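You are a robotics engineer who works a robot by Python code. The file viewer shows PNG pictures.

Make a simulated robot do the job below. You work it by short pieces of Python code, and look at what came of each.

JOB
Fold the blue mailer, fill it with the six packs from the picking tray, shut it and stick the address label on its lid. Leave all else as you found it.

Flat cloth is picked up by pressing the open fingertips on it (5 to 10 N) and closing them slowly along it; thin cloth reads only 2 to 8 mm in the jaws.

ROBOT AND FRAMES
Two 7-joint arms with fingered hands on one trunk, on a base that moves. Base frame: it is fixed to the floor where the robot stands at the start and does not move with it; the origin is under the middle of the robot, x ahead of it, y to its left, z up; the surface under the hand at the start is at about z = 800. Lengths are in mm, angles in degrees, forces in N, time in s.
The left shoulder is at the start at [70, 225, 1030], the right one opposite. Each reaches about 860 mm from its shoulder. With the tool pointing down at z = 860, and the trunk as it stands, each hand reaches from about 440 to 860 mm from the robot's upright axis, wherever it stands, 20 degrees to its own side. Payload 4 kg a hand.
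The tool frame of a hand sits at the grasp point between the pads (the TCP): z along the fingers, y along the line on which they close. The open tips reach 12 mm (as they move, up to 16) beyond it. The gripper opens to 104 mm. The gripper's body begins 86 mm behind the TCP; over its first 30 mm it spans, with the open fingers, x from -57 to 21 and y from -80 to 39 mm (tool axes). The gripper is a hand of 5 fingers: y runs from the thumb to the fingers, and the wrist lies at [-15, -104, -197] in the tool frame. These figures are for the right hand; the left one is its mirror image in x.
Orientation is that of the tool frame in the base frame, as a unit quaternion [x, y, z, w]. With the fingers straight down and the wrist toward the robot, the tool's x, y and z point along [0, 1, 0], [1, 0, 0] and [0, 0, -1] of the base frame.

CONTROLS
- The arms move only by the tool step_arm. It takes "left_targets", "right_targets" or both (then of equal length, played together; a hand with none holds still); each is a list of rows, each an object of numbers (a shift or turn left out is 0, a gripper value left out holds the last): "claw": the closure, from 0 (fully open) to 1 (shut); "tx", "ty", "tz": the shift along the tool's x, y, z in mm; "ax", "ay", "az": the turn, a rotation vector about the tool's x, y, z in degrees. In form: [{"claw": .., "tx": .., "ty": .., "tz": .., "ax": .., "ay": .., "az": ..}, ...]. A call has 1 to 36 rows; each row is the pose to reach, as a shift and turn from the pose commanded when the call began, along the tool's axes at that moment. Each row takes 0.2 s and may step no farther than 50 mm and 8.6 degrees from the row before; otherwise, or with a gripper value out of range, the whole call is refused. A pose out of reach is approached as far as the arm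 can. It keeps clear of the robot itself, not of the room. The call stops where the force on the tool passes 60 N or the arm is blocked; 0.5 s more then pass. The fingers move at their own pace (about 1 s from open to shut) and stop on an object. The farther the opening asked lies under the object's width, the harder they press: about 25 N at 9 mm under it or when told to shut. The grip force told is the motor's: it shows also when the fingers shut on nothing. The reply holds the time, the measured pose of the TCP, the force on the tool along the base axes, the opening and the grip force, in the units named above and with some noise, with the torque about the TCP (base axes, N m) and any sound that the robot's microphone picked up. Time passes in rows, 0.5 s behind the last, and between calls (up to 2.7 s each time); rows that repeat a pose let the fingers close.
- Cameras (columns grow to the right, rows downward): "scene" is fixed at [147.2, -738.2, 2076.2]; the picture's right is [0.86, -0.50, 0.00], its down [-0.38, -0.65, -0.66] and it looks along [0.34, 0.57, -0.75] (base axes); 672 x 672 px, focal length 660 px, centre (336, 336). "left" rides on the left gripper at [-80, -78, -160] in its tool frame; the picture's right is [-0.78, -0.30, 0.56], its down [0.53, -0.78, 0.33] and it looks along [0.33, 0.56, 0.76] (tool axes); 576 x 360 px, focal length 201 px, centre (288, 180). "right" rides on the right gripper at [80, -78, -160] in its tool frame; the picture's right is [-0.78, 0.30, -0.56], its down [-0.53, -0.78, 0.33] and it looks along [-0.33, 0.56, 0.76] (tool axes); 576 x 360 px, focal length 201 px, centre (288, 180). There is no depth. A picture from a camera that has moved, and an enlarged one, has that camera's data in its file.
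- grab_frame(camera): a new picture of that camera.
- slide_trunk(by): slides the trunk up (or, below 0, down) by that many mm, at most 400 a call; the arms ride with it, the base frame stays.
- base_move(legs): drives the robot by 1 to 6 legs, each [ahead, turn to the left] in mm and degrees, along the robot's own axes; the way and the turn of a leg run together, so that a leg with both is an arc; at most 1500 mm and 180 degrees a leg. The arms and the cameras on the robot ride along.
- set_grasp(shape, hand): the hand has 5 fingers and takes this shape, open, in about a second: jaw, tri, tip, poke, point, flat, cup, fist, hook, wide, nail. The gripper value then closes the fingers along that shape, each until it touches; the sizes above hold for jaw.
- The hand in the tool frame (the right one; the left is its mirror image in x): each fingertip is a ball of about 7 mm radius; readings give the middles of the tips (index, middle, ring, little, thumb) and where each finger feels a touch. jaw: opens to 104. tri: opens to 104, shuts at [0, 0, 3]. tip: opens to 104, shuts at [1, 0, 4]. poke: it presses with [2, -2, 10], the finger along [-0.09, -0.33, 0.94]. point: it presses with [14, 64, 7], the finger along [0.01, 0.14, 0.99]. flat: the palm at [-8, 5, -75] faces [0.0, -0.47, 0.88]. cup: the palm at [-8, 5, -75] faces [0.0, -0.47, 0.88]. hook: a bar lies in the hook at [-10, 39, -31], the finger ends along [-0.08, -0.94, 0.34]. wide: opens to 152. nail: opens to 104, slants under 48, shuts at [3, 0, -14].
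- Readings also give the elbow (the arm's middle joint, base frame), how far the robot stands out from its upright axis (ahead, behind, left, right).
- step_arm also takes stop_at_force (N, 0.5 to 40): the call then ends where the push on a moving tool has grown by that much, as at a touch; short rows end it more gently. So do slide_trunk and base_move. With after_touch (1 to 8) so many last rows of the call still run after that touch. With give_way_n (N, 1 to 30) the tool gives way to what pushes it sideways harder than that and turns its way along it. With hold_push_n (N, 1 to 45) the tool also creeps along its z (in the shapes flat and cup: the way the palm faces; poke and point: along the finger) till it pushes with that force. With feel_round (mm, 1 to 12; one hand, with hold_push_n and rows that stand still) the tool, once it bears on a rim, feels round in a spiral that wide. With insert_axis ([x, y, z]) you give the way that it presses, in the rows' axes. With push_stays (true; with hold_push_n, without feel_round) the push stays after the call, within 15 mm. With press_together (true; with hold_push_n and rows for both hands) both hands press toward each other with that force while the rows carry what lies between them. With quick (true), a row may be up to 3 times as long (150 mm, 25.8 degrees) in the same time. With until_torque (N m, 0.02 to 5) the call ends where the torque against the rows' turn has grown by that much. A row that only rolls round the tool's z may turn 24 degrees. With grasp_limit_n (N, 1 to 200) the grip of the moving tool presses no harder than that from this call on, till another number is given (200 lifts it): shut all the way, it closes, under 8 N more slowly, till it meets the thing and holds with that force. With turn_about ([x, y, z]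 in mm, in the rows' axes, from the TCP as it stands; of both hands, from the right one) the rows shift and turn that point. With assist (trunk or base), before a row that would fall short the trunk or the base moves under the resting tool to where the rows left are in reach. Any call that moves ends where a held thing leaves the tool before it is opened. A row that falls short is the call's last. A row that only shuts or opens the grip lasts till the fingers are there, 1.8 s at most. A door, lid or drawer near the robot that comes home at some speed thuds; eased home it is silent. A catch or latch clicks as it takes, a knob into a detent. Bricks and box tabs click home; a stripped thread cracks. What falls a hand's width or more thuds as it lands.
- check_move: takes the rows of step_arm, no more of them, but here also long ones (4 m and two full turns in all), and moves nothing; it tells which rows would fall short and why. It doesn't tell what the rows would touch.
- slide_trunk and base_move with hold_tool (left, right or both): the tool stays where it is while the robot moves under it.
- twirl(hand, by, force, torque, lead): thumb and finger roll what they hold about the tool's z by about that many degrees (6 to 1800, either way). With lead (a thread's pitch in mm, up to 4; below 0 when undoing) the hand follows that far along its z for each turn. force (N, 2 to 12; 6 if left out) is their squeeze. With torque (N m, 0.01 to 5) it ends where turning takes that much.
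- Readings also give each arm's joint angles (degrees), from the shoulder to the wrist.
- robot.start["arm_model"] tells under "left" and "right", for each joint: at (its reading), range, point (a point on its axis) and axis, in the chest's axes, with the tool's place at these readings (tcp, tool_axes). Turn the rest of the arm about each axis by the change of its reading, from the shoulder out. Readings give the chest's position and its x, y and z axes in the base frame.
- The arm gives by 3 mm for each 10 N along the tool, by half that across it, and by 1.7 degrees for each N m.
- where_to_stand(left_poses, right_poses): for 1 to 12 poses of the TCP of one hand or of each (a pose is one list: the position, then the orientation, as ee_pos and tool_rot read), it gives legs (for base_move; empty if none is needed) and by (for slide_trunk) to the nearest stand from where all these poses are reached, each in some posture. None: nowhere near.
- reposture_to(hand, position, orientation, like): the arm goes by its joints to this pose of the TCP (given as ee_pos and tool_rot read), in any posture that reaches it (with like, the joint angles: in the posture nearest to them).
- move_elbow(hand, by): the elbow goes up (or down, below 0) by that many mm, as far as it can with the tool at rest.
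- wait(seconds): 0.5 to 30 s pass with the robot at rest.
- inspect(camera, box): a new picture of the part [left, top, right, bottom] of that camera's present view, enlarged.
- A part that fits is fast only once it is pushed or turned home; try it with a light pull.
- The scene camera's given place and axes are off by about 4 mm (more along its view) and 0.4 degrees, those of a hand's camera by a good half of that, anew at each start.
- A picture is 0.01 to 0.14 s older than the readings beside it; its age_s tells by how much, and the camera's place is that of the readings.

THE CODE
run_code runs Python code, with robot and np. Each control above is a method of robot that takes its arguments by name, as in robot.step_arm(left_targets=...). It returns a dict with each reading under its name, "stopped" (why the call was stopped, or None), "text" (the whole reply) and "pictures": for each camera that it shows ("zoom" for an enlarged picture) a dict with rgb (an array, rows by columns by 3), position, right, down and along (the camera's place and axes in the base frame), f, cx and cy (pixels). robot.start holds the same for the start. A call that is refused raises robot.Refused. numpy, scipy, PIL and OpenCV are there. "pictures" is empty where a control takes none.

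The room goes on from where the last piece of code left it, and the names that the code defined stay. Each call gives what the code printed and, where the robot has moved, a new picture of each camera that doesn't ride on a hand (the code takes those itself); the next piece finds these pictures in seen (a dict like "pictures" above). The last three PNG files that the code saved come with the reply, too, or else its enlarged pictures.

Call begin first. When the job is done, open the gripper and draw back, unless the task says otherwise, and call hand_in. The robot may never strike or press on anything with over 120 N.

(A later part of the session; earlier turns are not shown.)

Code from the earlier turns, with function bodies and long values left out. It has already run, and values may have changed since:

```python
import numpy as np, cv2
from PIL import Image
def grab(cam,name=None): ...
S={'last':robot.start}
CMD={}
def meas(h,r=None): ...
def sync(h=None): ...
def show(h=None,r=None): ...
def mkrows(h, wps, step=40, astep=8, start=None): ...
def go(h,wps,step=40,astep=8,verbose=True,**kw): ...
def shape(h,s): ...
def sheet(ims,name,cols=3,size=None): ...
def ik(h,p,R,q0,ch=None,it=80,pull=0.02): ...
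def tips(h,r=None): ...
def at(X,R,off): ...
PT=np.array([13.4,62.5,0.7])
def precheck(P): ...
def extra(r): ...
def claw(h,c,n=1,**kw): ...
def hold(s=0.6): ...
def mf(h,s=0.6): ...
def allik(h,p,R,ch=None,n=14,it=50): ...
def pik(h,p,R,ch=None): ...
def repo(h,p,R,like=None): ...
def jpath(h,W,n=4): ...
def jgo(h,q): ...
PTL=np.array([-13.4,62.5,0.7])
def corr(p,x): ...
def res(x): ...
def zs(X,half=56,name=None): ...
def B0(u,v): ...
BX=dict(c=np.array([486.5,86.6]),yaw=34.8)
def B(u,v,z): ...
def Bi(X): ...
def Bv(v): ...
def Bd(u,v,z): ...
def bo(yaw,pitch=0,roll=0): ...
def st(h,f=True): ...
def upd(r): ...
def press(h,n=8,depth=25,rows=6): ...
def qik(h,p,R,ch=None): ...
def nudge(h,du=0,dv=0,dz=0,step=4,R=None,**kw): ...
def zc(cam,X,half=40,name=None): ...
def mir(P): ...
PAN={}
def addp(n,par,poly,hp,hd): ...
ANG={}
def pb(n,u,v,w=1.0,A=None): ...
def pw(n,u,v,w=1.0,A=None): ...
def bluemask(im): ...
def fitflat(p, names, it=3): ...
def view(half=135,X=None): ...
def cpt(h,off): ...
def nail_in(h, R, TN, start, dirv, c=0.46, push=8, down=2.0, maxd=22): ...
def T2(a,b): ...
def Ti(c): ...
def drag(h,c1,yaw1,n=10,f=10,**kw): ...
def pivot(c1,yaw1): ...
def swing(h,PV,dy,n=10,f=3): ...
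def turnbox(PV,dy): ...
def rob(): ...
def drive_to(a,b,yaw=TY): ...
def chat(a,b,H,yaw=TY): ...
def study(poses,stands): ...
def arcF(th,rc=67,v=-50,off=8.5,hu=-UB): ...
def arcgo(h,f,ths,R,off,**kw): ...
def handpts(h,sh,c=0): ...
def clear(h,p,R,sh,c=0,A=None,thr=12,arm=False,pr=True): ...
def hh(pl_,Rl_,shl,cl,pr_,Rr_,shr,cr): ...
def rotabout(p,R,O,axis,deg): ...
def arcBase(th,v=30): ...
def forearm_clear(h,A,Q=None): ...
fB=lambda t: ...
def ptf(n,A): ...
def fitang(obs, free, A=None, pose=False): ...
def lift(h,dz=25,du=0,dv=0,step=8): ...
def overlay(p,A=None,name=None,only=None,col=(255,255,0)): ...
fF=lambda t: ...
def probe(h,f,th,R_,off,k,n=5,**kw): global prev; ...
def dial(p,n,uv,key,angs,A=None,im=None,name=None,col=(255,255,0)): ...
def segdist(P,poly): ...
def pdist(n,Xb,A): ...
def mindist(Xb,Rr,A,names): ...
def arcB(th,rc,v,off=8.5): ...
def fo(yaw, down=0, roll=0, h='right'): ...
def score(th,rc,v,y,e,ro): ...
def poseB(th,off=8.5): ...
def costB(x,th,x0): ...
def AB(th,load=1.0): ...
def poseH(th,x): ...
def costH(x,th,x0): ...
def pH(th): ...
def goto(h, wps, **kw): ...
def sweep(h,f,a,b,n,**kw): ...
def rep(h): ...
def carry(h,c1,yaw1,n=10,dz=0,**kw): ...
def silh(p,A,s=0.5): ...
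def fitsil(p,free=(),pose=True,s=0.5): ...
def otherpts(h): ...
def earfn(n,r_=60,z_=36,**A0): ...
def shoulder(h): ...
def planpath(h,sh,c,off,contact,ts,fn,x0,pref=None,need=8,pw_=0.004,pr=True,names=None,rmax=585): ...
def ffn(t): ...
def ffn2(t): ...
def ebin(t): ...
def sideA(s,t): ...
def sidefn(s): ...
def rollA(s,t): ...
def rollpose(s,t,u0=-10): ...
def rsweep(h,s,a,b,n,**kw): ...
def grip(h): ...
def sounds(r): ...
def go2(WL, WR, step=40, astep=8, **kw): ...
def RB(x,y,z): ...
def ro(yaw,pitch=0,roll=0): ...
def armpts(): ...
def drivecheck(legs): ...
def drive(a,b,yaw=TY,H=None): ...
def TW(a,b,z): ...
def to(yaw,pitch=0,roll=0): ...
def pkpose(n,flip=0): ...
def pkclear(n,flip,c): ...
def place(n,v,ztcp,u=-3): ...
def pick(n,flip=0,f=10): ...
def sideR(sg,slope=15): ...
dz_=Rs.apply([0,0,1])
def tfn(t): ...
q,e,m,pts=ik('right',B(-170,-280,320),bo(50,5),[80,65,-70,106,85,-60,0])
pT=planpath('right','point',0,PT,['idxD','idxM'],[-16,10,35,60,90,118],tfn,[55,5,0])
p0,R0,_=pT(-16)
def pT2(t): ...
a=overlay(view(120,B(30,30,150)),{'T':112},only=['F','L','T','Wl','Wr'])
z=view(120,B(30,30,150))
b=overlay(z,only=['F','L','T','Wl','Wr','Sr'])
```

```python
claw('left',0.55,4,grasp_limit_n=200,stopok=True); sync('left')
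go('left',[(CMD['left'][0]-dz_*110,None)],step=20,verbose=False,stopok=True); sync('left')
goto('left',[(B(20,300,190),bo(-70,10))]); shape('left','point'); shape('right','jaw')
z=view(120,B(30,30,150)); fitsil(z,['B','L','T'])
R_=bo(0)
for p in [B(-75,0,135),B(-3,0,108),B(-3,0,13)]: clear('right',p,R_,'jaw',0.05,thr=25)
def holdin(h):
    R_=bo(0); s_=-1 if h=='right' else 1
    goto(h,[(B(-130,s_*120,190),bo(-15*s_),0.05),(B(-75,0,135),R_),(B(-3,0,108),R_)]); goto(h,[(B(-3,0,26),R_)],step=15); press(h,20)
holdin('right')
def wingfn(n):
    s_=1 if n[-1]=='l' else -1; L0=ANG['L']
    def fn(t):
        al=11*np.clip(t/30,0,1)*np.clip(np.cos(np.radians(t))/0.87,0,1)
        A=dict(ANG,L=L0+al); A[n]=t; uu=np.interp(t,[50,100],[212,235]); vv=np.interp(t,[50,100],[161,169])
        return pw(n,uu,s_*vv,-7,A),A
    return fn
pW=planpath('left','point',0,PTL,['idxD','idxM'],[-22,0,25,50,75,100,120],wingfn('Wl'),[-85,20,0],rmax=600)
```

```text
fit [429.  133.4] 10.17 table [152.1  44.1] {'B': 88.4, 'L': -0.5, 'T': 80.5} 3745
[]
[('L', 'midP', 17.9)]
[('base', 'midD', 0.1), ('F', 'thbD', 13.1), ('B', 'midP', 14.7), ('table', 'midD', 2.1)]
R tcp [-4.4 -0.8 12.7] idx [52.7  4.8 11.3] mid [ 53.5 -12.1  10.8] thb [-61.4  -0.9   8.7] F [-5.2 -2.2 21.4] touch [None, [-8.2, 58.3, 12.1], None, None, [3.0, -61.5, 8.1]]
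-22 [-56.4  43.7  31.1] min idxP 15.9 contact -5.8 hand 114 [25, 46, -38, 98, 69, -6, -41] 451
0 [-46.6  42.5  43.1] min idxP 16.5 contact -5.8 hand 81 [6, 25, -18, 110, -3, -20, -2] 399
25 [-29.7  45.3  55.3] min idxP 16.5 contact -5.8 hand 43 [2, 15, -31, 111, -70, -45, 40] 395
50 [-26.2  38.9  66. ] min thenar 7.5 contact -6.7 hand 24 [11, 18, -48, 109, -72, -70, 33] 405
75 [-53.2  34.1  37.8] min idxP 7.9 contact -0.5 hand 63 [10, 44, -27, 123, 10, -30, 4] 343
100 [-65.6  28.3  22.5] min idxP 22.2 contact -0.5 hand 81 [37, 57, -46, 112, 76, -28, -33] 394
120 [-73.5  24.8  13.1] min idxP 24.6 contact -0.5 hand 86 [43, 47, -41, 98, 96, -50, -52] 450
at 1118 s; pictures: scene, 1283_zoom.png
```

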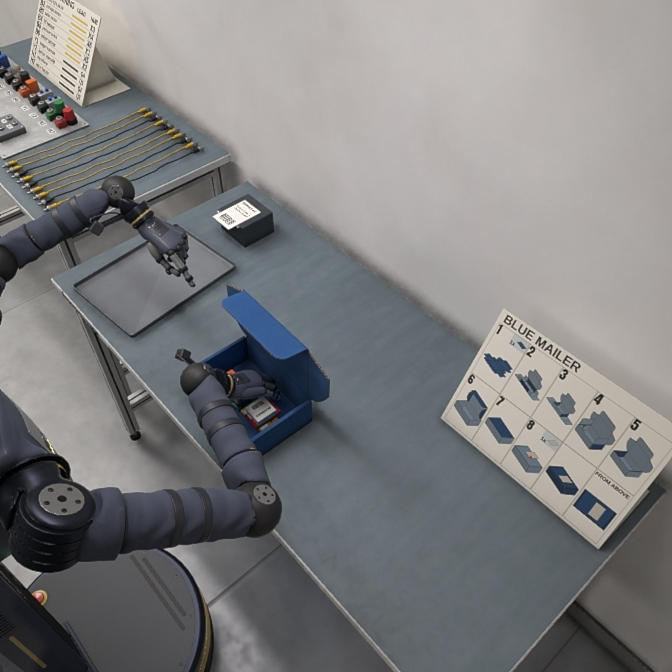

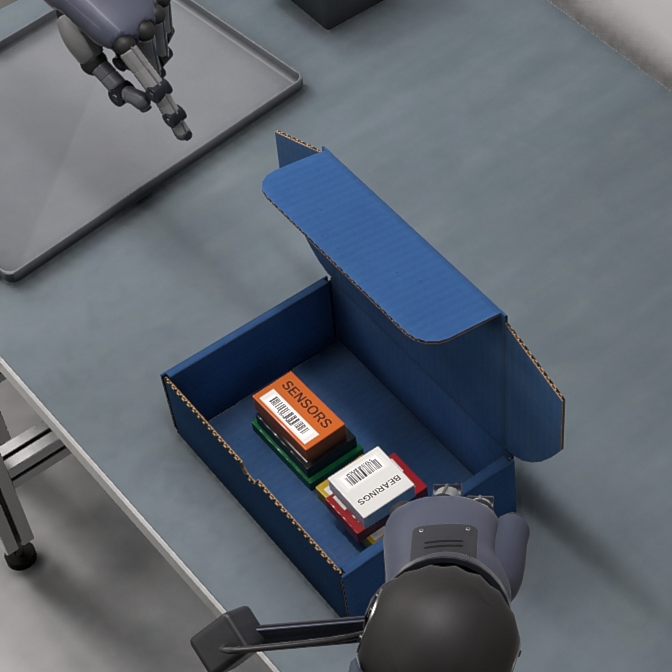

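```python
pW=planpath('left','point',0,PTL,['idxD','idxM'],[-22,0,25,50,75,100,120],wingfn('Wl'),[-100,30,-10],pref=lambda t:np.array([np.interp(t,[0,90],[-100,-85]),30,np.interp(t,[0,90],[-10,0])]),rmax=605,pw_=0.02)
```

```text
-22 [-66.7  -8.6 -15.4] min idxP 1.2 contact -1.0 hand 155 [78, 24, -63, 41, 97, -89, -47] 613
0 [-72.7  11.  -14.9] min idxP 4.4 contact -0.5 hand 154 [68, 29, -50, 43, 105, -88, -63] 610
25 [-85.8  23.9  -4.3] min idxP 16.6 contact -0.5 hand 144 [61, 30, -41, 46, 111, -90, -82] 605
50 [-89.2  28.3  -3.7] min idxP 24.6 contact -0.5 hand 131 [58, 29, -39, 46, 113, -91, -85] 604
75 [-88.   29.4  -2.3] min idxP 26.4 contact -0.5 hand 112 [53, 32, -37, 58, 114, -86, -79] 578
100 [-85.8  29.7  -0.6] min idxP 25.6 contact -0.5 hand 99 [50, 34, -35, 69, 112, -80, -73] 551
120 [-85.3  29.5  -0. ] min idxP 21.9 contact -0.5 hand 91 [50, 33, -36, 70, 111, -77, -71] 547
at 1118 s; pictures: none, as the robot has not moved
```

```python
r=upd(robot.base_move(legs=[[55,0]],hold_tool='both')); print(r['stopped']); sync('left'); st('right')
def planwing(h,n):
    s_=1 if h=='left' else -1
    return planpath(h,'point',0,PTL if h=='left' else PT,['idxD','idxM'],[-18,0,25,50,75,100,120],wingfn(n),[-95*s_,25,-10*s_],pref=lambda t:np.array([s_*np.interp(t,[0,90],[-98,-85]),28,s_*np.interp(t,[0,90],[-10,0])]),rmax=600,pw_=0.02)
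pW=planwing('left','Wl')
p0,R0,_=pW(-18)
goto('left',[(p0+Bd(-10,70,15),R0),(p0,R0)]); rep('left')
sweep('left',pW,-18,30,7); rep('left')
a=overlay(view(110,B(30,60,150)),pW(30)[2],only=['F','L','T','Wl'])
sweep('left',pW,30,62,6); rep('left')
b=overlay(view(110,B(30,60,150)),pW(62)[2],only=['F','L','T','Wl']); sheet([a,b],'a.png',2); overlay(grab('left'),pW(62)[2],'b.png',only=['L','Wl','Sl']);
```

```text
None
R tcp [-4.2 -1.  12.4] idx [52.9  4.5 10.8] mid [ 53.7 -12.4  10.2] thb [-61.   -0.9   9.7] F [-3.1 -2.3 21.2] touch [None, [-7.7, 59.0, 11.3], None, None, [3.0, -62.8, 6.9]]
-18 [-82.3   7.7 -16.6] min idxP 2.8 contact -0.5 hand 156 [70, 29, -56, 45, 108, -94, -66] 606
0 [-87.6  17.8 -10.9] min idxP 7.3 contact -0.5 hand 154 [64, 31, -49, 48, 112, -94, -76] 601
25 [-93.   25.9  -8. ] min idxP 21.1 contact -0.5 hand 144 [58, 33, -45, 51, 116, -95, -82] 594
50 [-91.7  27.8  -5.2] min idxP 25.5 contact -0.5 hand 131 [51, 36, -40, 63, 117, -89, -79] 566
75 [-88.2  28.3  -2.4] min idxP 26.0 contact -0.5 hand 112 [44, 40, -35, 77, 115, -81, -72] 527
100 [-85.9  28.   -0.6] min idxP 24.9 contact -0.5 hand 98 [43, 42, -35, 85, 113, -75, -66] 498
120 [-85.4  28.   -0.2] min idxP 21.2 contact -0.5 hand 91 [43, 40, -36, 86, 111, -72, -65] 494
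l [112.8 219.1 119.4] F [ 0.1  0.  -0.1] |F| 0.2 [] | other [-2.7 -1.  20.2] [-3.9 -0.4 12.6]
l [ 77.9 213.2 101. ] F [3.4 0.8 0.4] |F| 3.5 [0] | other [-2.6 -1.3 21. ] [-3.6 -0.4 12.5]
l [ 56.2 199.4 105.2] F [ 1.7  2.4 -0.9] |F| 3.0 [0] | other [-2.7 -1.6 20.8] [-3.7 -0.4 12.8]
at 1133 s; pictures: scene, a.png, b.png
```

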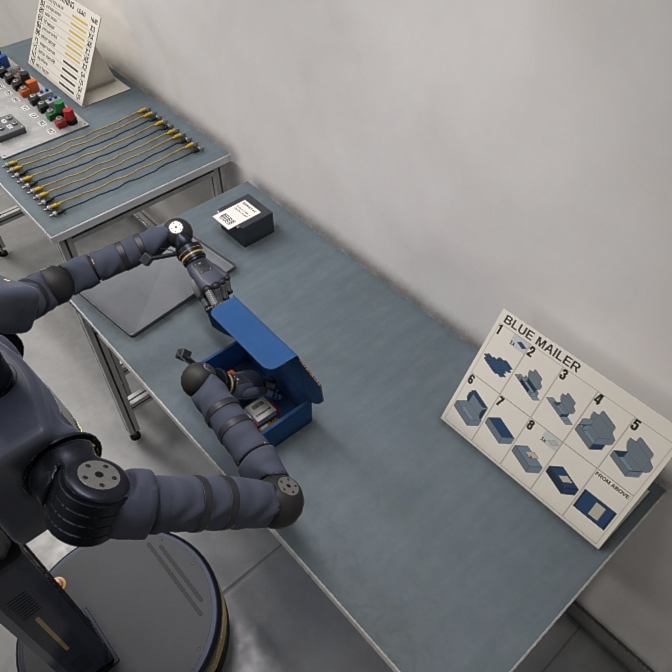

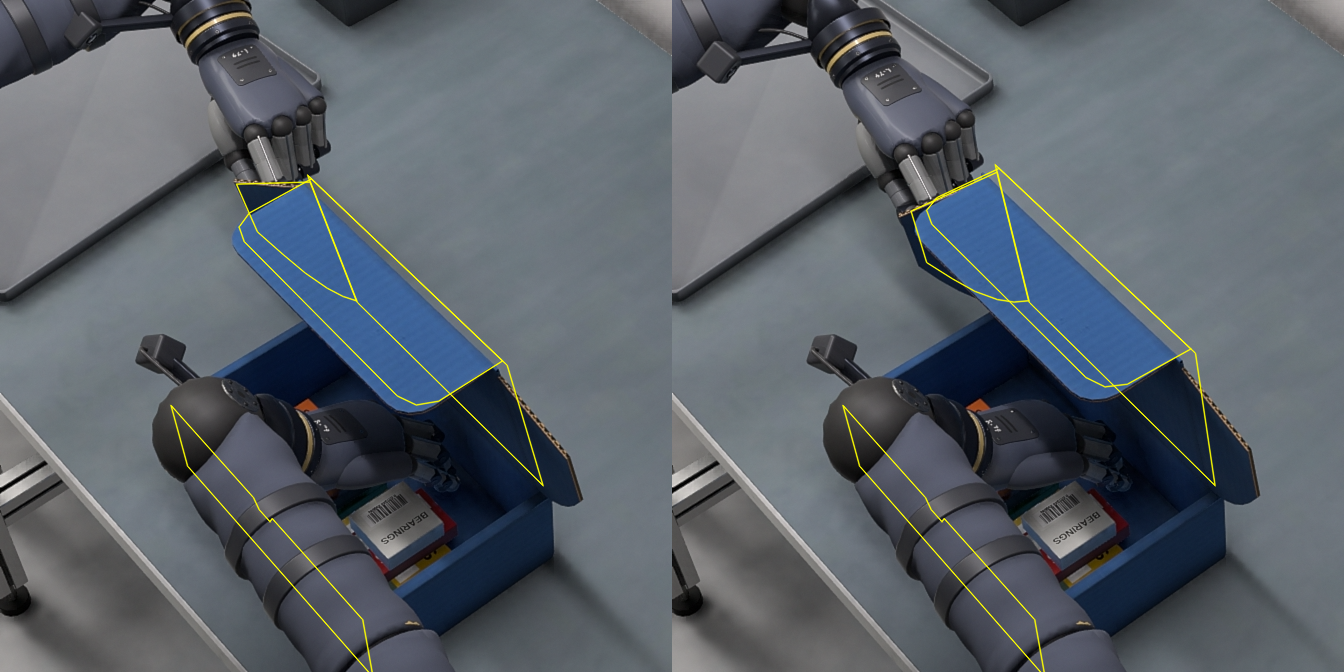

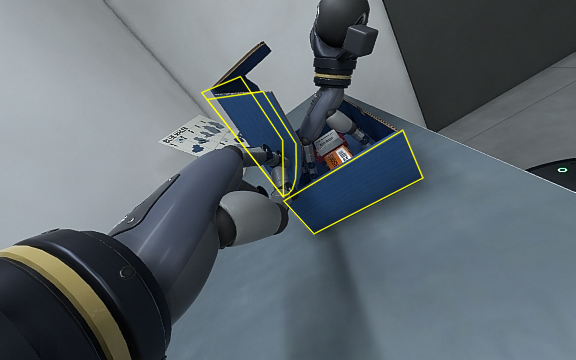

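```python
import inspect
print(ANG,BX)
p=view(110,B(100,0,100)); overlay(p,{'Wl':55,'L':11},'a.png')
rep('left')
```

```text
{'F': 90, 'B': 88.4, 'EBr': 90, 'EFr': 90, 'EFl': 90, 'EBl': 90, 'Sl': 90, 'Rl': 90, 'Il': 90, 'Sr': 90, 'Rr': 90, 'Ir': 90, 'L': -0.5, 'T': 80.5} {'c': array([429. , 133.4]), 'yaw': np.float64(10.174484804404436)}
l [ 57.5 198.8 106. ] F [0.9 1.1 0.7] |F| 1.6 [0] | other [-2.2 -1.  20.9] [-3.8 -0.4 12.8]
at 1136 s; pictures: scene, a.png
```

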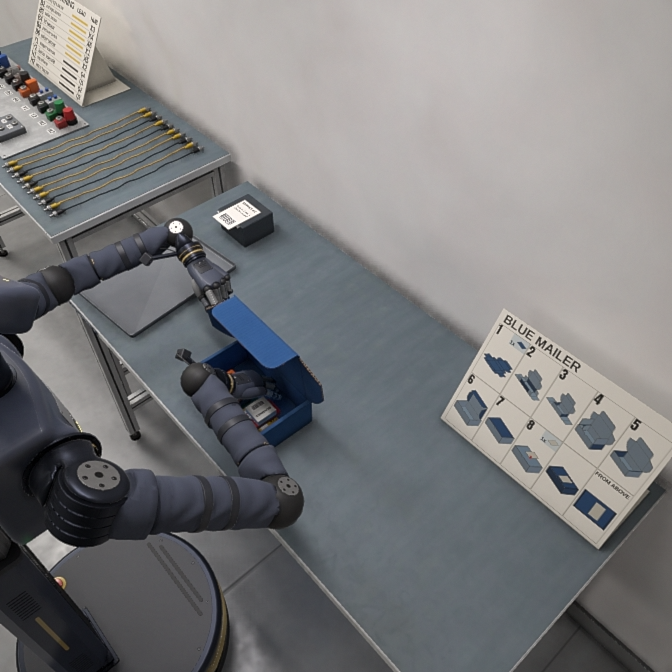

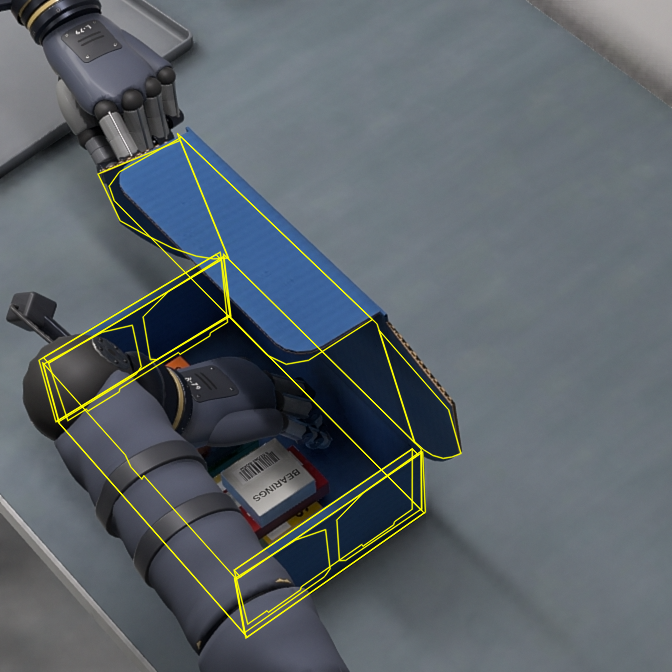

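```python
for t in [62,75,90,105,117]:
    p_,R_,A_=pW(t); print(t,Bi(p_+R_.apply(PTL)),A_['L'])
print(Bi(tips('left'))[0])
sweep('left',pW,62,90,7); rep('left'); print(Bi(tips('left'))[0])
p=view(110,B(100,0,100)); overlay(p,{'Wl':90,'L':0},'a.png')
q=grab('left','b.png')
```

```text
62 [ 42.2 144.9 134. ] 5.435847345568735
75 [ 37.1 136.2 141.7] 2.772424708192791
90 [ 34.9 123.7 151.4] -0.4999999999999992
105 [ 33.2 109.6 156.1] -0.5
117 [ 35.7  98.6 156. ] -0.5
[ 43.4 143.7 136.3]
l [ 45.5 179.7 124.1] F [ 0.2  2.6 -1.3] |F| 2.9 [0] | other [-2.6 -1.3 20.6] [-3.7 -0.4 12.8]
[ 33.9 124.7 153.4]
at 1142 s; pictures: scene, a.png, b.png
```

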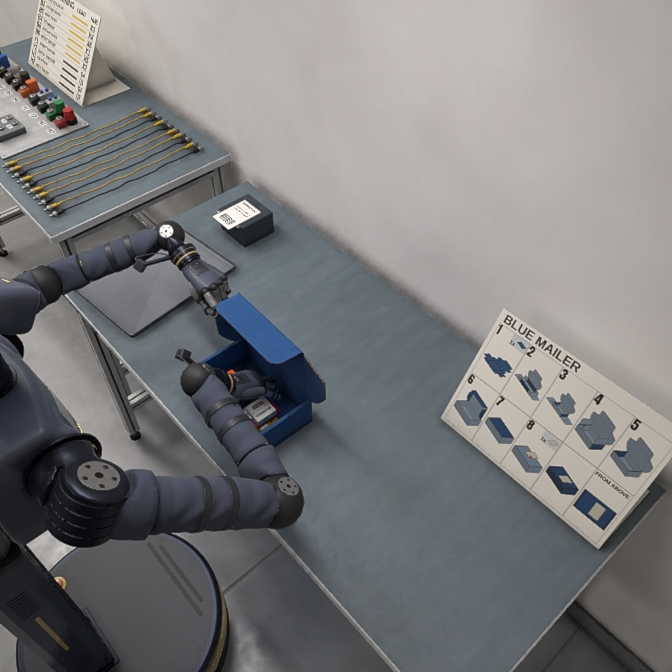

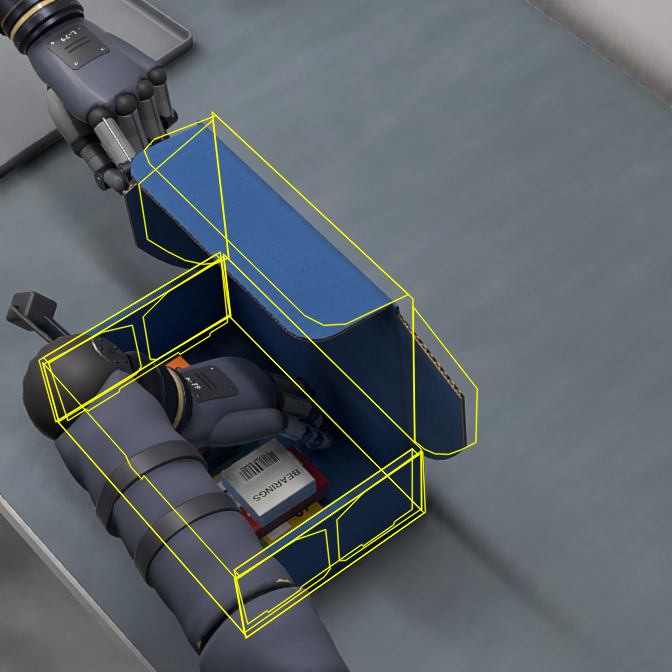

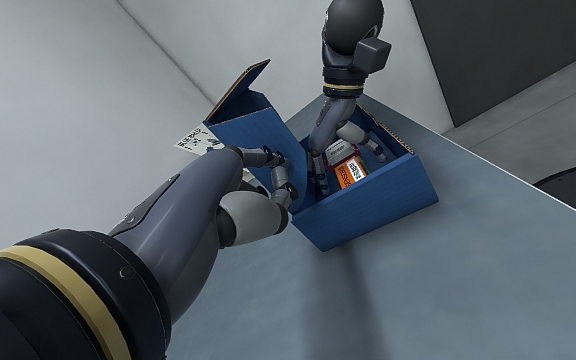

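```python
def pW2(t):
    p_,R_,A_=pW(t); return p_+Bd(-8*np.clip((t-90)/15,0,1),0,0),R_,A_
print(hh(*pW2(118)[:2],'point',0,*meas('right'),'jaw',0.05))
sweep('left',pW2,90,106,4); rep('left'); print(Bi(tips('left'))[0])
p=view(110,B(100,0,100)); overlay(p,{'Wl':106,'L':6},'a.png')
q=zc('left',B(40,110,150),70,'b.png')
```

```text
(89.5, 'idxD', 'cam')
l [ 35.8 164.1 127.7] F [ 0.   1.9 -0.6] |F| 2.0 [0] | other [-2.1 -1.6 20. ] [-3.8 -0.8 12.5]
[ 25.6 107.6 158.2]
at 1147 s; pictures: scene, a.png, b.png
```

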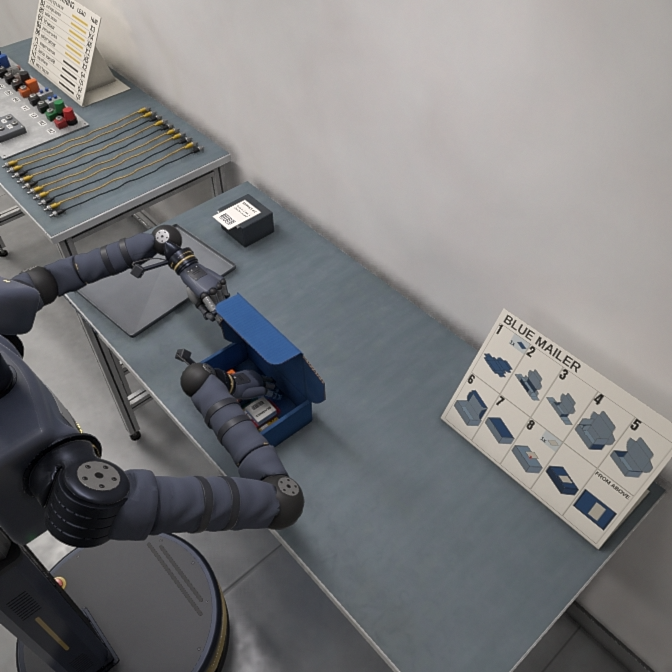

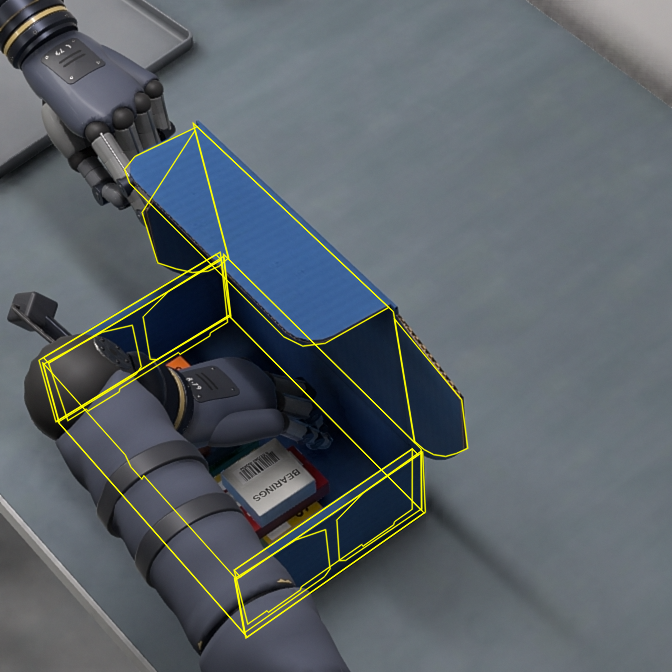

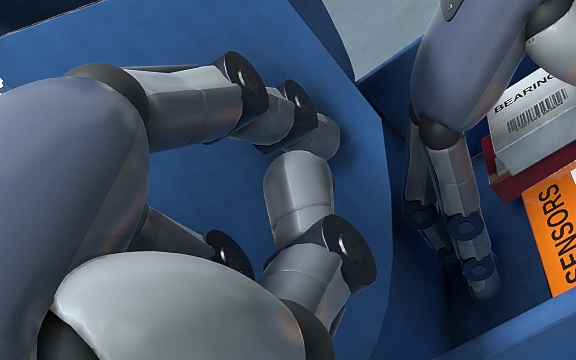

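```python
sweep('left',pW2,106,119,4); rep('left'); hold(6); rep('left')
sweep('left',pW2,119,70,10)
goto('left',[(CMD['left'][0]+Bd(0,35,10),None)])
hold(1.5)
p=view(110,B(100,0,100)); overlay(p,{'Wl':92,'L':6},'a.png')
q=grab('left'); overlay(q,{'Wl':92,'L':6},'b.png',only=['L','Wl','T','Sl'])
```

```text
l [ 37.7 152.5 128.3] F [-0.5  1.6 -0.2] |F| 1.7 [0] | other [-1.5 -0.9 20. ] [-3.5 -0.5 12.8]
l [ 37.7 152.6 128.3] F [-0.7  1.2  0.5] |F| 1.5 [0] | other [-1.9 -0.5 20.5] [-3.6 -0.3 12.8]
at 1164 s; pictures: scene, a.png, b.png
```

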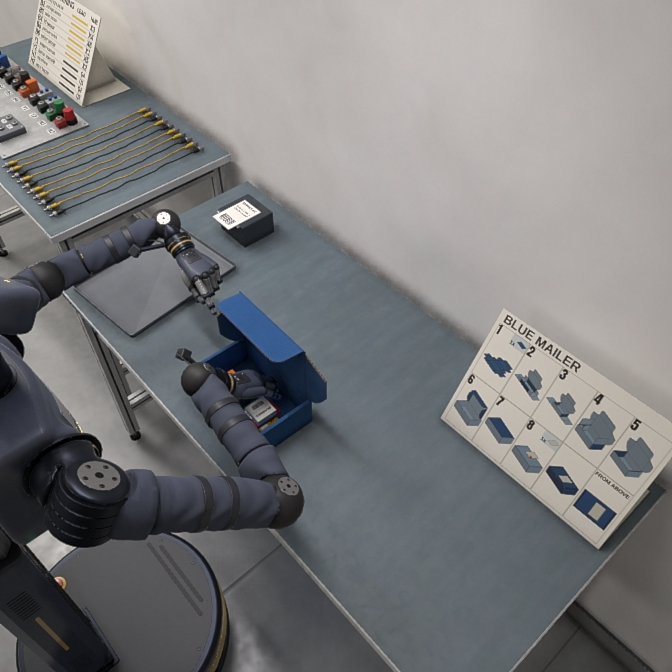

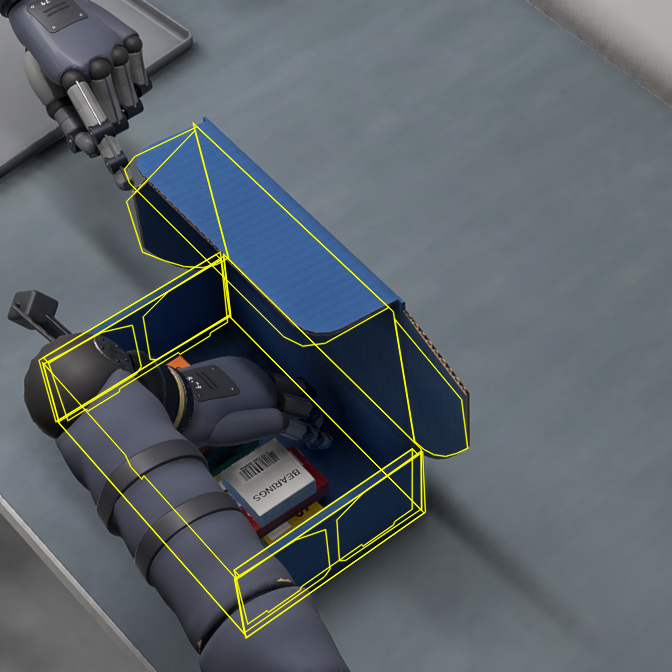

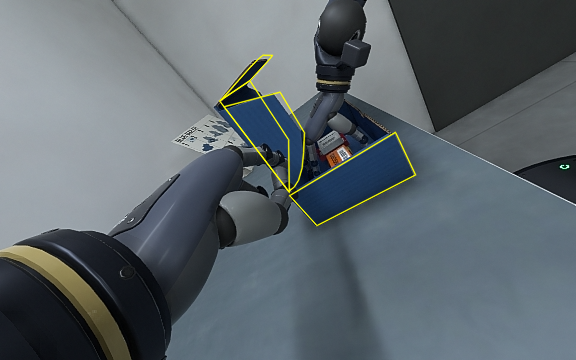

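```python
p=view(75,B(50,90,150))
ims=[overlay(p,{'Wl':w,'L':3},only=['L','Wl']) for w in (90,96)]
Image.fromarray(np.hstack([p['rgb']]+ims)).save('a.png')
print(PAN['Wl']['poly'],PAN['T']['poly'])
```

```text
[[161.  115.7]
 [163.  127. ]
 [170.  139. ]
 [185.  154. ]
 [205.  168. ]
 [229.  183. ]
 [288.  183. ]
 [311.  115.7]] [[ 319.  -110.8]
 [ 372.  -110.8]
 [ 385.  -104. ]
 [ 390.   -90. ]
 [ 390.    90. ]
 [ 385.   104. ]
 [ 372.   110.8]
 [ 319.   110.8]]
at 1166 s; pictures: none, as the robot has not moved
```

View a.png

```text
The path a.png is not an absolute path, it should start with `/`. Maybe you meant /a.png?
```

```python
import os; print(os.getcwd())
im=overlay(p,{'Wl':93,'L':3},only=['L','Wl'])
Image.fromarray(p['rgb']).save('c.png'); Image.fromarray(im).save('d.png')
```

```text
/workdir/runs/start0
at 1166 s; pictures: c.png, d.png
```

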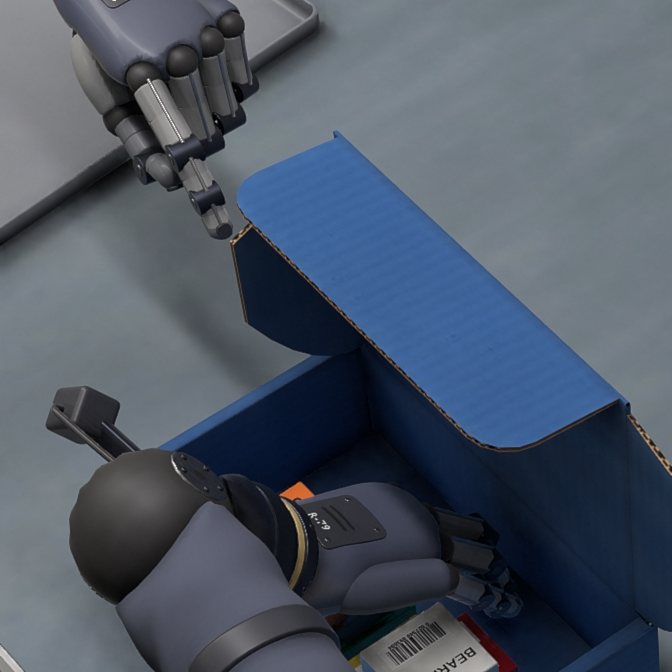

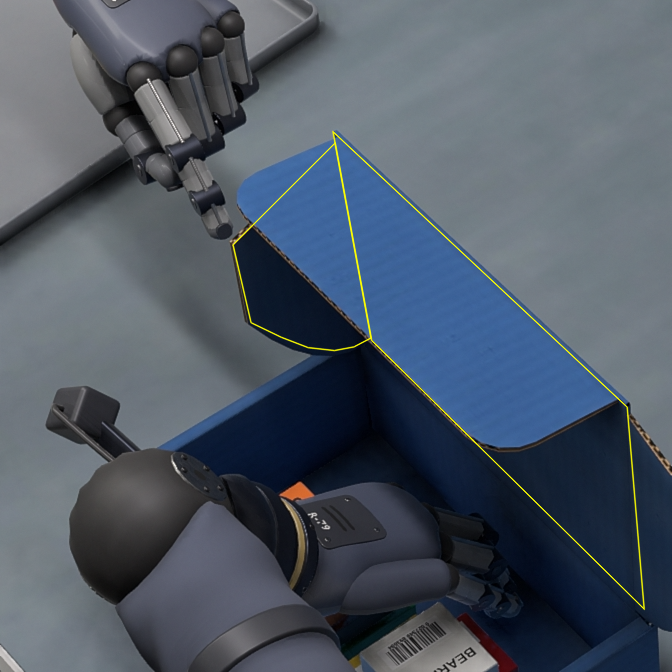

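```python
ANG['Wl']=92; ANG['L']=3
print(Bi(CMD['left'][0]), S['last']['left_joint angles'], S['last']['right_joint angles'])
goto('left',[(B(-20,270,170),bo(-65,15,0)),(B(-90,250,200),bo(-30,0,0))])
shape('left','jaw'); claw('left',0.05)
lift('right',25)
goto('right',[(B(-3,0,108),bo(0)),(B(-75,0,135),bo(0)),(B(-130,-120,190),bo(15)),(B(-90,-250,200),bo(30))])
p=view(130,B(60,0,100)); fitsil(p,['L','T']); overlay(p,None,'a.png')
print(S['last']['left_joint angles'], S['last']['right_joint angles'])
```

```text
[ 51.1 230.2 119.2] [47.8, 43.6, -37.5, 72.0, 119.8, -85.3, -75.9] [55.1, 22.9, -82.1, 111.6, 19.6, -92.3, 83.7]
  !! off right [ -1.1  -0.6 -11.2] 1.3
Traceback (most recent call last):
  File "code138", line 6, in <module>
    goto('right',[(B(-3,0,108),bo(0)),(B(-75,0,135),bo(0)),(B(-130,-120,190),bo(15)),(B(-90,-250,200),bo(30))])
    ~~~~^^^^^^^^^^^^^^^^^^^^^^^^^^^^^^^^^^^^^^^^^^^^^^^^^^^^^^^^^^^^^^^^^^^^^^^^^^^^^^^^^^^^^^^^^^^^^^^^^^^^^^^
  File "code62", line 3, in goto
    kw.setdefault('verbose',False); r=go(h,wps,**kw); tgt=CMD[h]
                                      ~~^^^^^^^^^^^^
  File "code5", line 70, in go
    return play({h:mkrows(h,wps,step,astep)},verbose=verbose,**kw)
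  File "code15", line 14, in play
    if not ok: raise Abort('precheck: '+t)
               ^^^^^^^^^^^^^^^^^^^^^^^^^^^
Abort: precheck: right hand would fall short: row 8, 9, 10, 11, 12, 13 (row 8: joint 4 at its end (1 is at the shoulder); short by 30.0 mm and 3.0 degrees; another posture of the arm reaches the last pose; with assist the robot looks for a place from which the rows are in reach)
right fingertips at the last pose, as now bent (base frame): [[426.0, -89.0, 997.0], [436.0, -102.0, 996.0], [447.0, -114.0, 1000.0], [456.0, -127.0, 1018.0], [342.0, -167.0, 998.0]]
at 1173 s; pictures: scene
```

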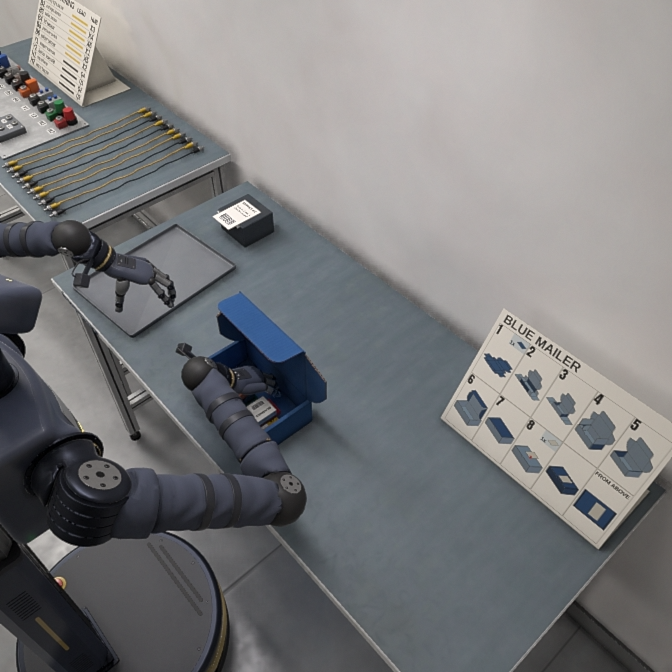

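```python
print(Bi(CMD['right'][0]), Bi(shoulder('right')), Bi(shoulder('left')))
W=[(B(-3,0,108),bo(0)),(B(-60,0,125),bo(0)),(B(-65,-120,130),bo(15)),(B(-30,-270,150),bo(55,10,0))]
rows=mkrows('right',W)
for r_ in rows: print(Bi(r_[0]),qik('right',r_[0],r_[1])[0],clear('right',r_[0],r_[1],'jaw',0.05,pr=False,thr=20))
print(precheck({'right':rows}))
```

```text
[-4.5 -0.7 26.4] [-408.9 -218.7  364.9] [-420.6  231.1  364.9]
[-4.  -0.4 53.6] [66, 23, -86, 114, 30, -94, 88] [('F', 'thbD', 12.1), ('B', 'midM', 17.9), ('L', 'midP', 16.0)]
[-3.5 -0.2 80.8] [72, 24, -87, 116, 36, -94, 90] [('F', 'thbD', 14.9), ('L', 'midP', 14.8)]
[ -3.  -0. 108.] [77, 24, -88, 117, 41, -94, 92] [('L', 'midP', 13.7)]
[-31.5   0.  116.5] [81, 23, -92, 122, 44, -96, 98] []
[-60.  -0. 125.] [86, 22, -95, 127, 47, -98, 105] []
[-61.2 -30.  126.2] [82, 30, -92, 132, 45, -96, 98] []
[-62.5 -60.  127.5] [78, 38, -87, 135, 43, -94, 89] []
[-63.7 -90.  128.8] [73, 46, -82, 138, 43, -90, 80] []
[ -65. -120.  130.] [69, 54, -77, 140, 44, -84, 71] []
[ -59.2 -145.   133.3] [65, 62, -71, 140, 47, -74, 58] []
[ -53.3 -170.   136.7] [63, 70, -69, 138, 53, -63, 46] []
[ -47.5 -195.   140. ] [63, 77, -69, 135, 63, -52, 31] []
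[ -41.7 -220.   143.3] [63, 82, -70, 131, 76, -44, 12] []
[ -35.8 -245.   146.7] [64, 85, -71, 125, 92, -41, -10] []
[ -30. -270.  150.] [64, 87, -71, 119, 109, -42, -32] []
(True, 'every row is in reach\nright fingertips at the last pose, as now bent (base frame): [[467.0, -85.0, 957.0], [482.0, -93.0, 956.0], [496.0, -99.0, 960.0], [509.0, -110.0, 977.0], [425.0, -190.0, 938.0]]')
at 1173 s; pictures: scene
```

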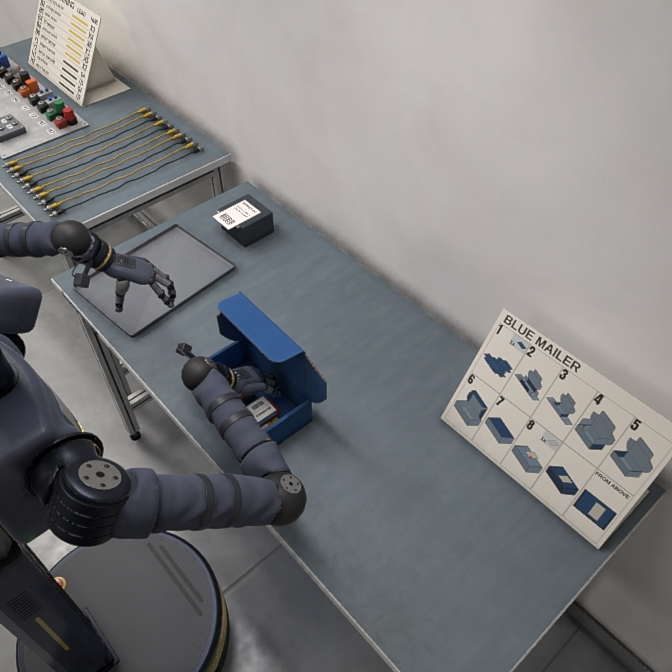

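```python
goto('right',W,step=30)
p=view(130,B(60,0,100)); fitsil(p,['L','T']); overlay(p,None,'a.png')
WLin=[(B(-60,200,150),bo(-25)),(B(-65,120,130),bo(-15)),(B(-60,0,125),bo(0)),(B(-3,0,108),bo(0)),(B(-3,0,26),bo(0))]
rows=mkrows('left',WLin)
for r_ in rows: print(Bi(r_[0]),qik('left',r_[0],r_[1])[0],clear('left',r_[0],r_[1],'jaw',0.05,pr=False,thr=20))
print(precheck({'left':rows})[0])
```

```text
fit [428.3 133.4] 9.55 table [151.4  44.1] {'L': 2.6, 'T': 82.1} 2010
[-76.  224.5 175. ] [51, 71, -45, 138, 67, -72, 33] []
[-60. 200. 150.] [52, 64, -51, 136, 58, -75, 39] []
[-61.7 173.3 143.3] [55, 58, -57, 137, 52, -79, 48] []
[-63.3 146.7 136.7] [59, 53, -64, 138, 47, -84, 57] [('Wl', 'midP', 18.9)]
[-65. 120. 130.] [63, 47, -70, 137, 43, -88, 65] [('Wl', 'midP', 8.0)]
[-63.7  90.  128.8] [69, 40, -77, 135, 41, -92, 75] [('Wl', 'litD', 11.0)]
[-62.5  60.  127.5] [74, 32, -83, 132, 41, -95, 84] [('Wl', 'litD', 16.8)]
[-61.2  30.  126.2] [78, 25, -88, 129, 43, -98, 93] []
[-60.   0. 125.] [82, 18, -91, 124, 45, -99, 100] []
[-31.5  -0.  116.5] [76, 19, -87, 119, 41, -98, 93] []
[ -3.   0. 108.] [72, 19, -83, 114, 37, -97, 86] [('L', 'midP', 14.1)]
[-3.   0.  80.7] [65, 18, -80, 113, 31, -97, 83] [('F', 'thbD', 15.3), ('L', 'midP', 14.6)]
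[-3.   0.  53.3] [58, 18, -78, 111, 24, -96, 79] [('F', 'thbD', 13.1), ('B', 'midM', 16.9), ('L', 'midP', 15.1)]
[-3.  0. 26.] [51, 17, -75, 109, 18, -94, 75] [('base', 'midD', 13.1), ('F', 'thbD', 13.1), ('B', 'midP', 15.0), ('L', 'midP', 18.0), ('table', 'midD', 15.1)]
True
at 1177 s; pictures: scene, a.png
```

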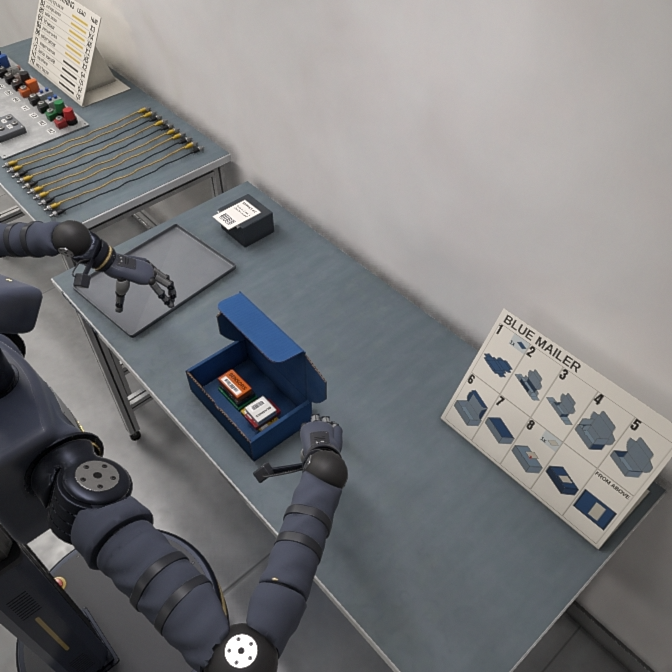

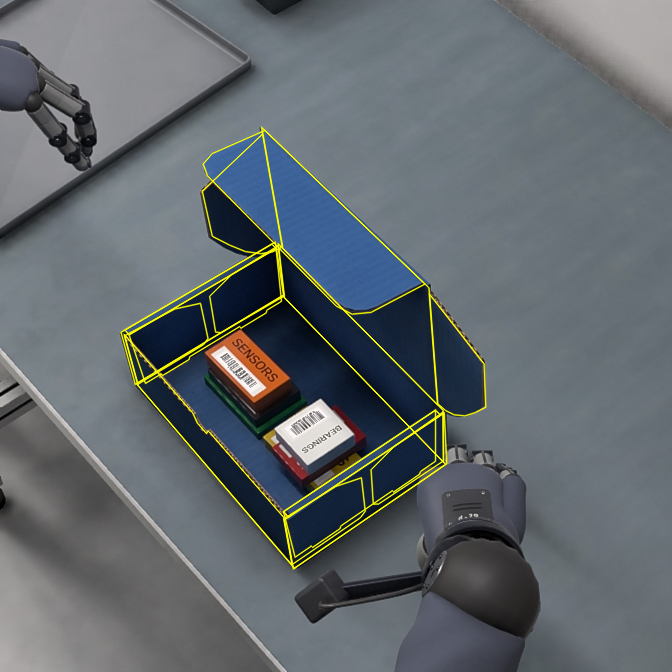

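```python
WLin=[(B(-65,200,150),bo(-25)),(B(-76,120,125),bo(-12)),(B(-70,40,122),bo(0)),(B(-60,0,122),bo(0)),(B(-3,0,108),bo(0))]
goto('left',WLin,step=35); goto('left',[(B(-3,0,26),bo(0))],step=15); press('left',20)
shape('right','point')
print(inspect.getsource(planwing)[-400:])
pWr=planwing('right','Wr')
for t in [-18,0,25,50]:
    p_,R_,A_=pWr(t); print(t,Bi(p_),Bi(p_+R_.apply(PT)))
```

```text
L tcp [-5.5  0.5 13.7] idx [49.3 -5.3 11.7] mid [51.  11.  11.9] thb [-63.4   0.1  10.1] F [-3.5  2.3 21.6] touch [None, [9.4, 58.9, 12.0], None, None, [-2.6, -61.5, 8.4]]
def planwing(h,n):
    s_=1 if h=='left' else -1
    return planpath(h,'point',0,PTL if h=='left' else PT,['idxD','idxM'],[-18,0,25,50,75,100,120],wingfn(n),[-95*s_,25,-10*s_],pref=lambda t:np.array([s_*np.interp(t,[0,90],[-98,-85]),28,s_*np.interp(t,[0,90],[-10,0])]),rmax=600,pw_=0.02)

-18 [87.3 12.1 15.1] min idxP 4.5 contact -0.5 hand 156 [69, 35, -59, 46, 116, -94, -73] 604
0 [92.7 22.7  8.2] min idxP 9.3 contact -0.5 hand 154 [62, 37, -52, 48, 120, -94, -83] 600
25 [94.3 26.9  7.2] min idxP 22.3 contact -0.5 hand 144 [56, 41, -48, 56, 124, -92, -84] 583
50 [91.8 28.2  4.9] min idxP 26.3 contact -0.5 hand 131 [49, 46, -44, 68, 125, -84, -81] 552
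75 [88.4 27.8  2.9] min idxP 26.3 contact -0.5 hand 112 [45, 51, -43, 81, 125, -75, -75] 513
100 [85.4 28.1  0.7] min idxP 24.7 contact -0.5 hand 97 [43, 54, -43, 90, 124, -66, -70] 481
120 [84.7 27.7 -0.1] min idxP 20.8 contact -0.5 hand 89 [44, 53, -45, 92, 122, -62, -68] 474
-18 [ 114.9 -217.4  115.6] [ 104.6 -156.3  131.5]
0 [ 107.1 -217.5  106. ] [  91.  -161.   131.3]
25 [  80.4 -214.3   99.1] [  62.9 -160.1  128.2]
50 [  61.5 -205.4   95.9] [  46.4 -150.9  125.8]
at 1189 s; pictures: scene
```

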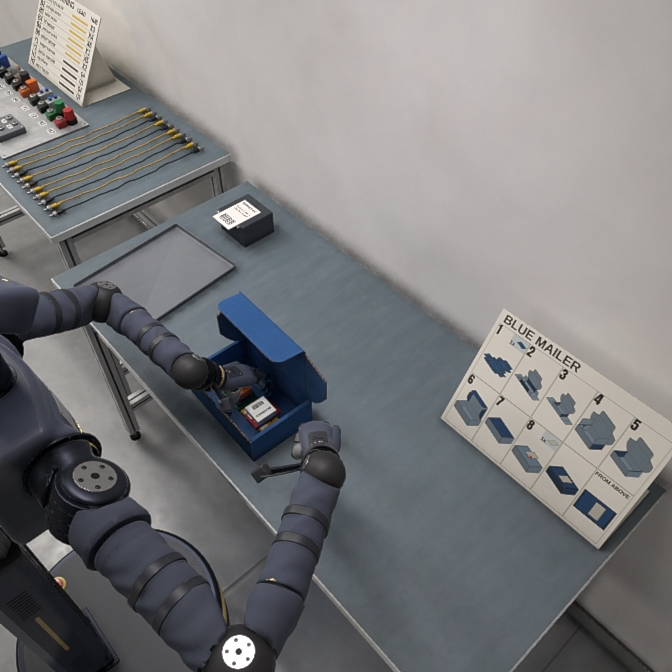

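```python
p0,R0,_=pWr(-18)
W=[(B(20,-290,130),bo(75,12,10)),(p0+Bd(0,-50,0),R0),(p0,R0)]
rows=mkrows('right',W,step=25)
for r_ in rows: print(Bi(r_[0]),clear('right',r_[0],r_[1],'point',0,pr=False,thr=14,arm=True))
goto('right',W,step=25); rep('right')
sweep('right',pWr,-18,25,10); rep('right')
sweep('right',pWr,25,60,8); rep('right')
p=view(110,B(100,0,100)); overlay(p,{'Wr':58,'L':10},'a.png')
```

```text
[ -10.9 -276.9  143.3] []
[   4.5 -283.4  136.7] []
[  20. -290.  130.] []
[  43.7 -284.3  126.4] []
[  67.5 -278.7  122.8] []
[  91.2 -273.   119.2] []
[ 114.9 -267.4  115.6] []
[ 114.9 -242.4  115.6] []
[ 114.9 -217.4  115.6] [('Wr', 'idxD', 13.1)]
r [ 116.8 -216.4  115.4] F [ 0.3 -0.1  0.1] |F| 0.3 [] | other [-3.7  3.  19.8] [-5.1  1.3 14.7]
r [  82.  -216.    99.8] F [ 3.1 -1.2 -0.3] |F| 3.3 [0] | other [-4.4  3.4 20.4] [-5.   1.2 14.8]
r [  55.6 -202.2  102. ] F [ 1.8 -1.7 -0.3] |F| 2.5 [0] | other [-4.8  3.2 20.7] [-5.1  0.9 15. ]
at 1200 s; pictures: scene, a.png
```

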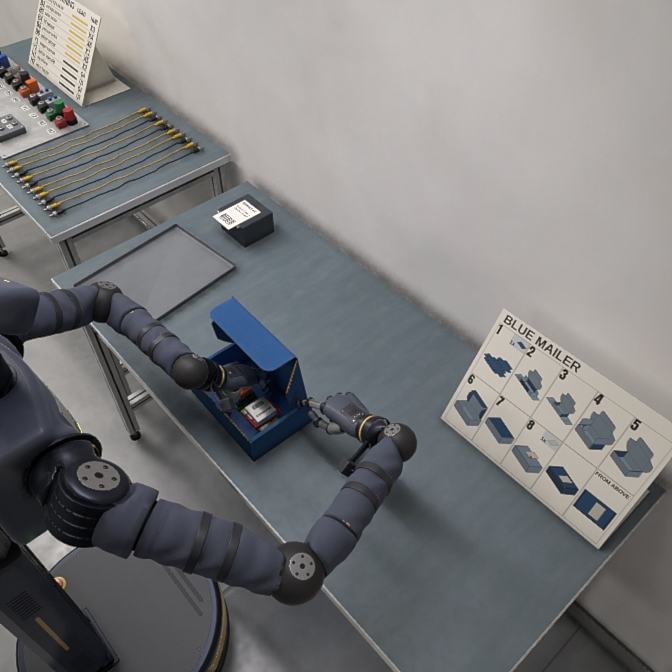

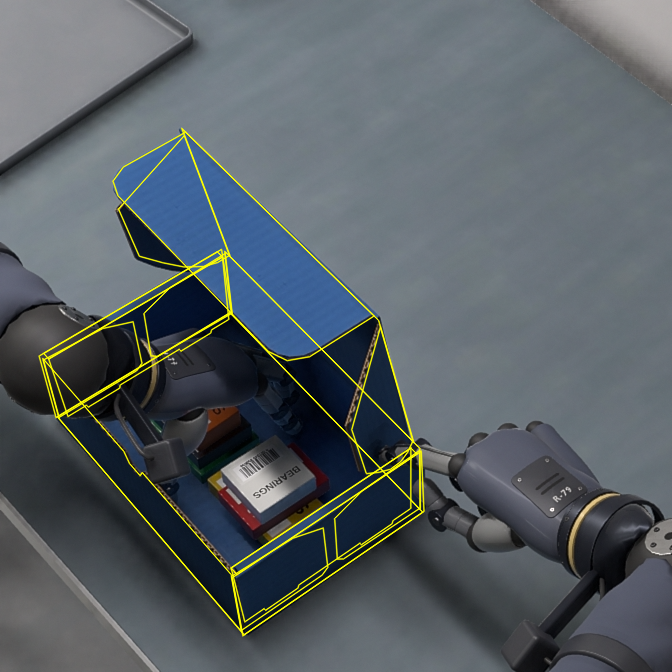

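```python
def pWr2(t):
    p_,R_,A_=pWr(t); return p_+Bd(-4*np.clip((t-75)/20,0,1),0,0),R_,A_
sweep('right',pWr2,60,105,10); rep('right'); print(Bi(tips('right'))[0])
p=view(110,B(100,0,100)); overlay(p,{'Wr':105,'L':6},'a.png')
```

```text
r [  34.4 -167.3  123.2] F [ 0.2 -1.8 -0.4] |F| 1.9 [0] | other [-3.   3.6 20.7] [-5.   1.3 14.6]
[  24.9 -110.1  152.4]
at 1205 s; pictures: scene, a.png
```

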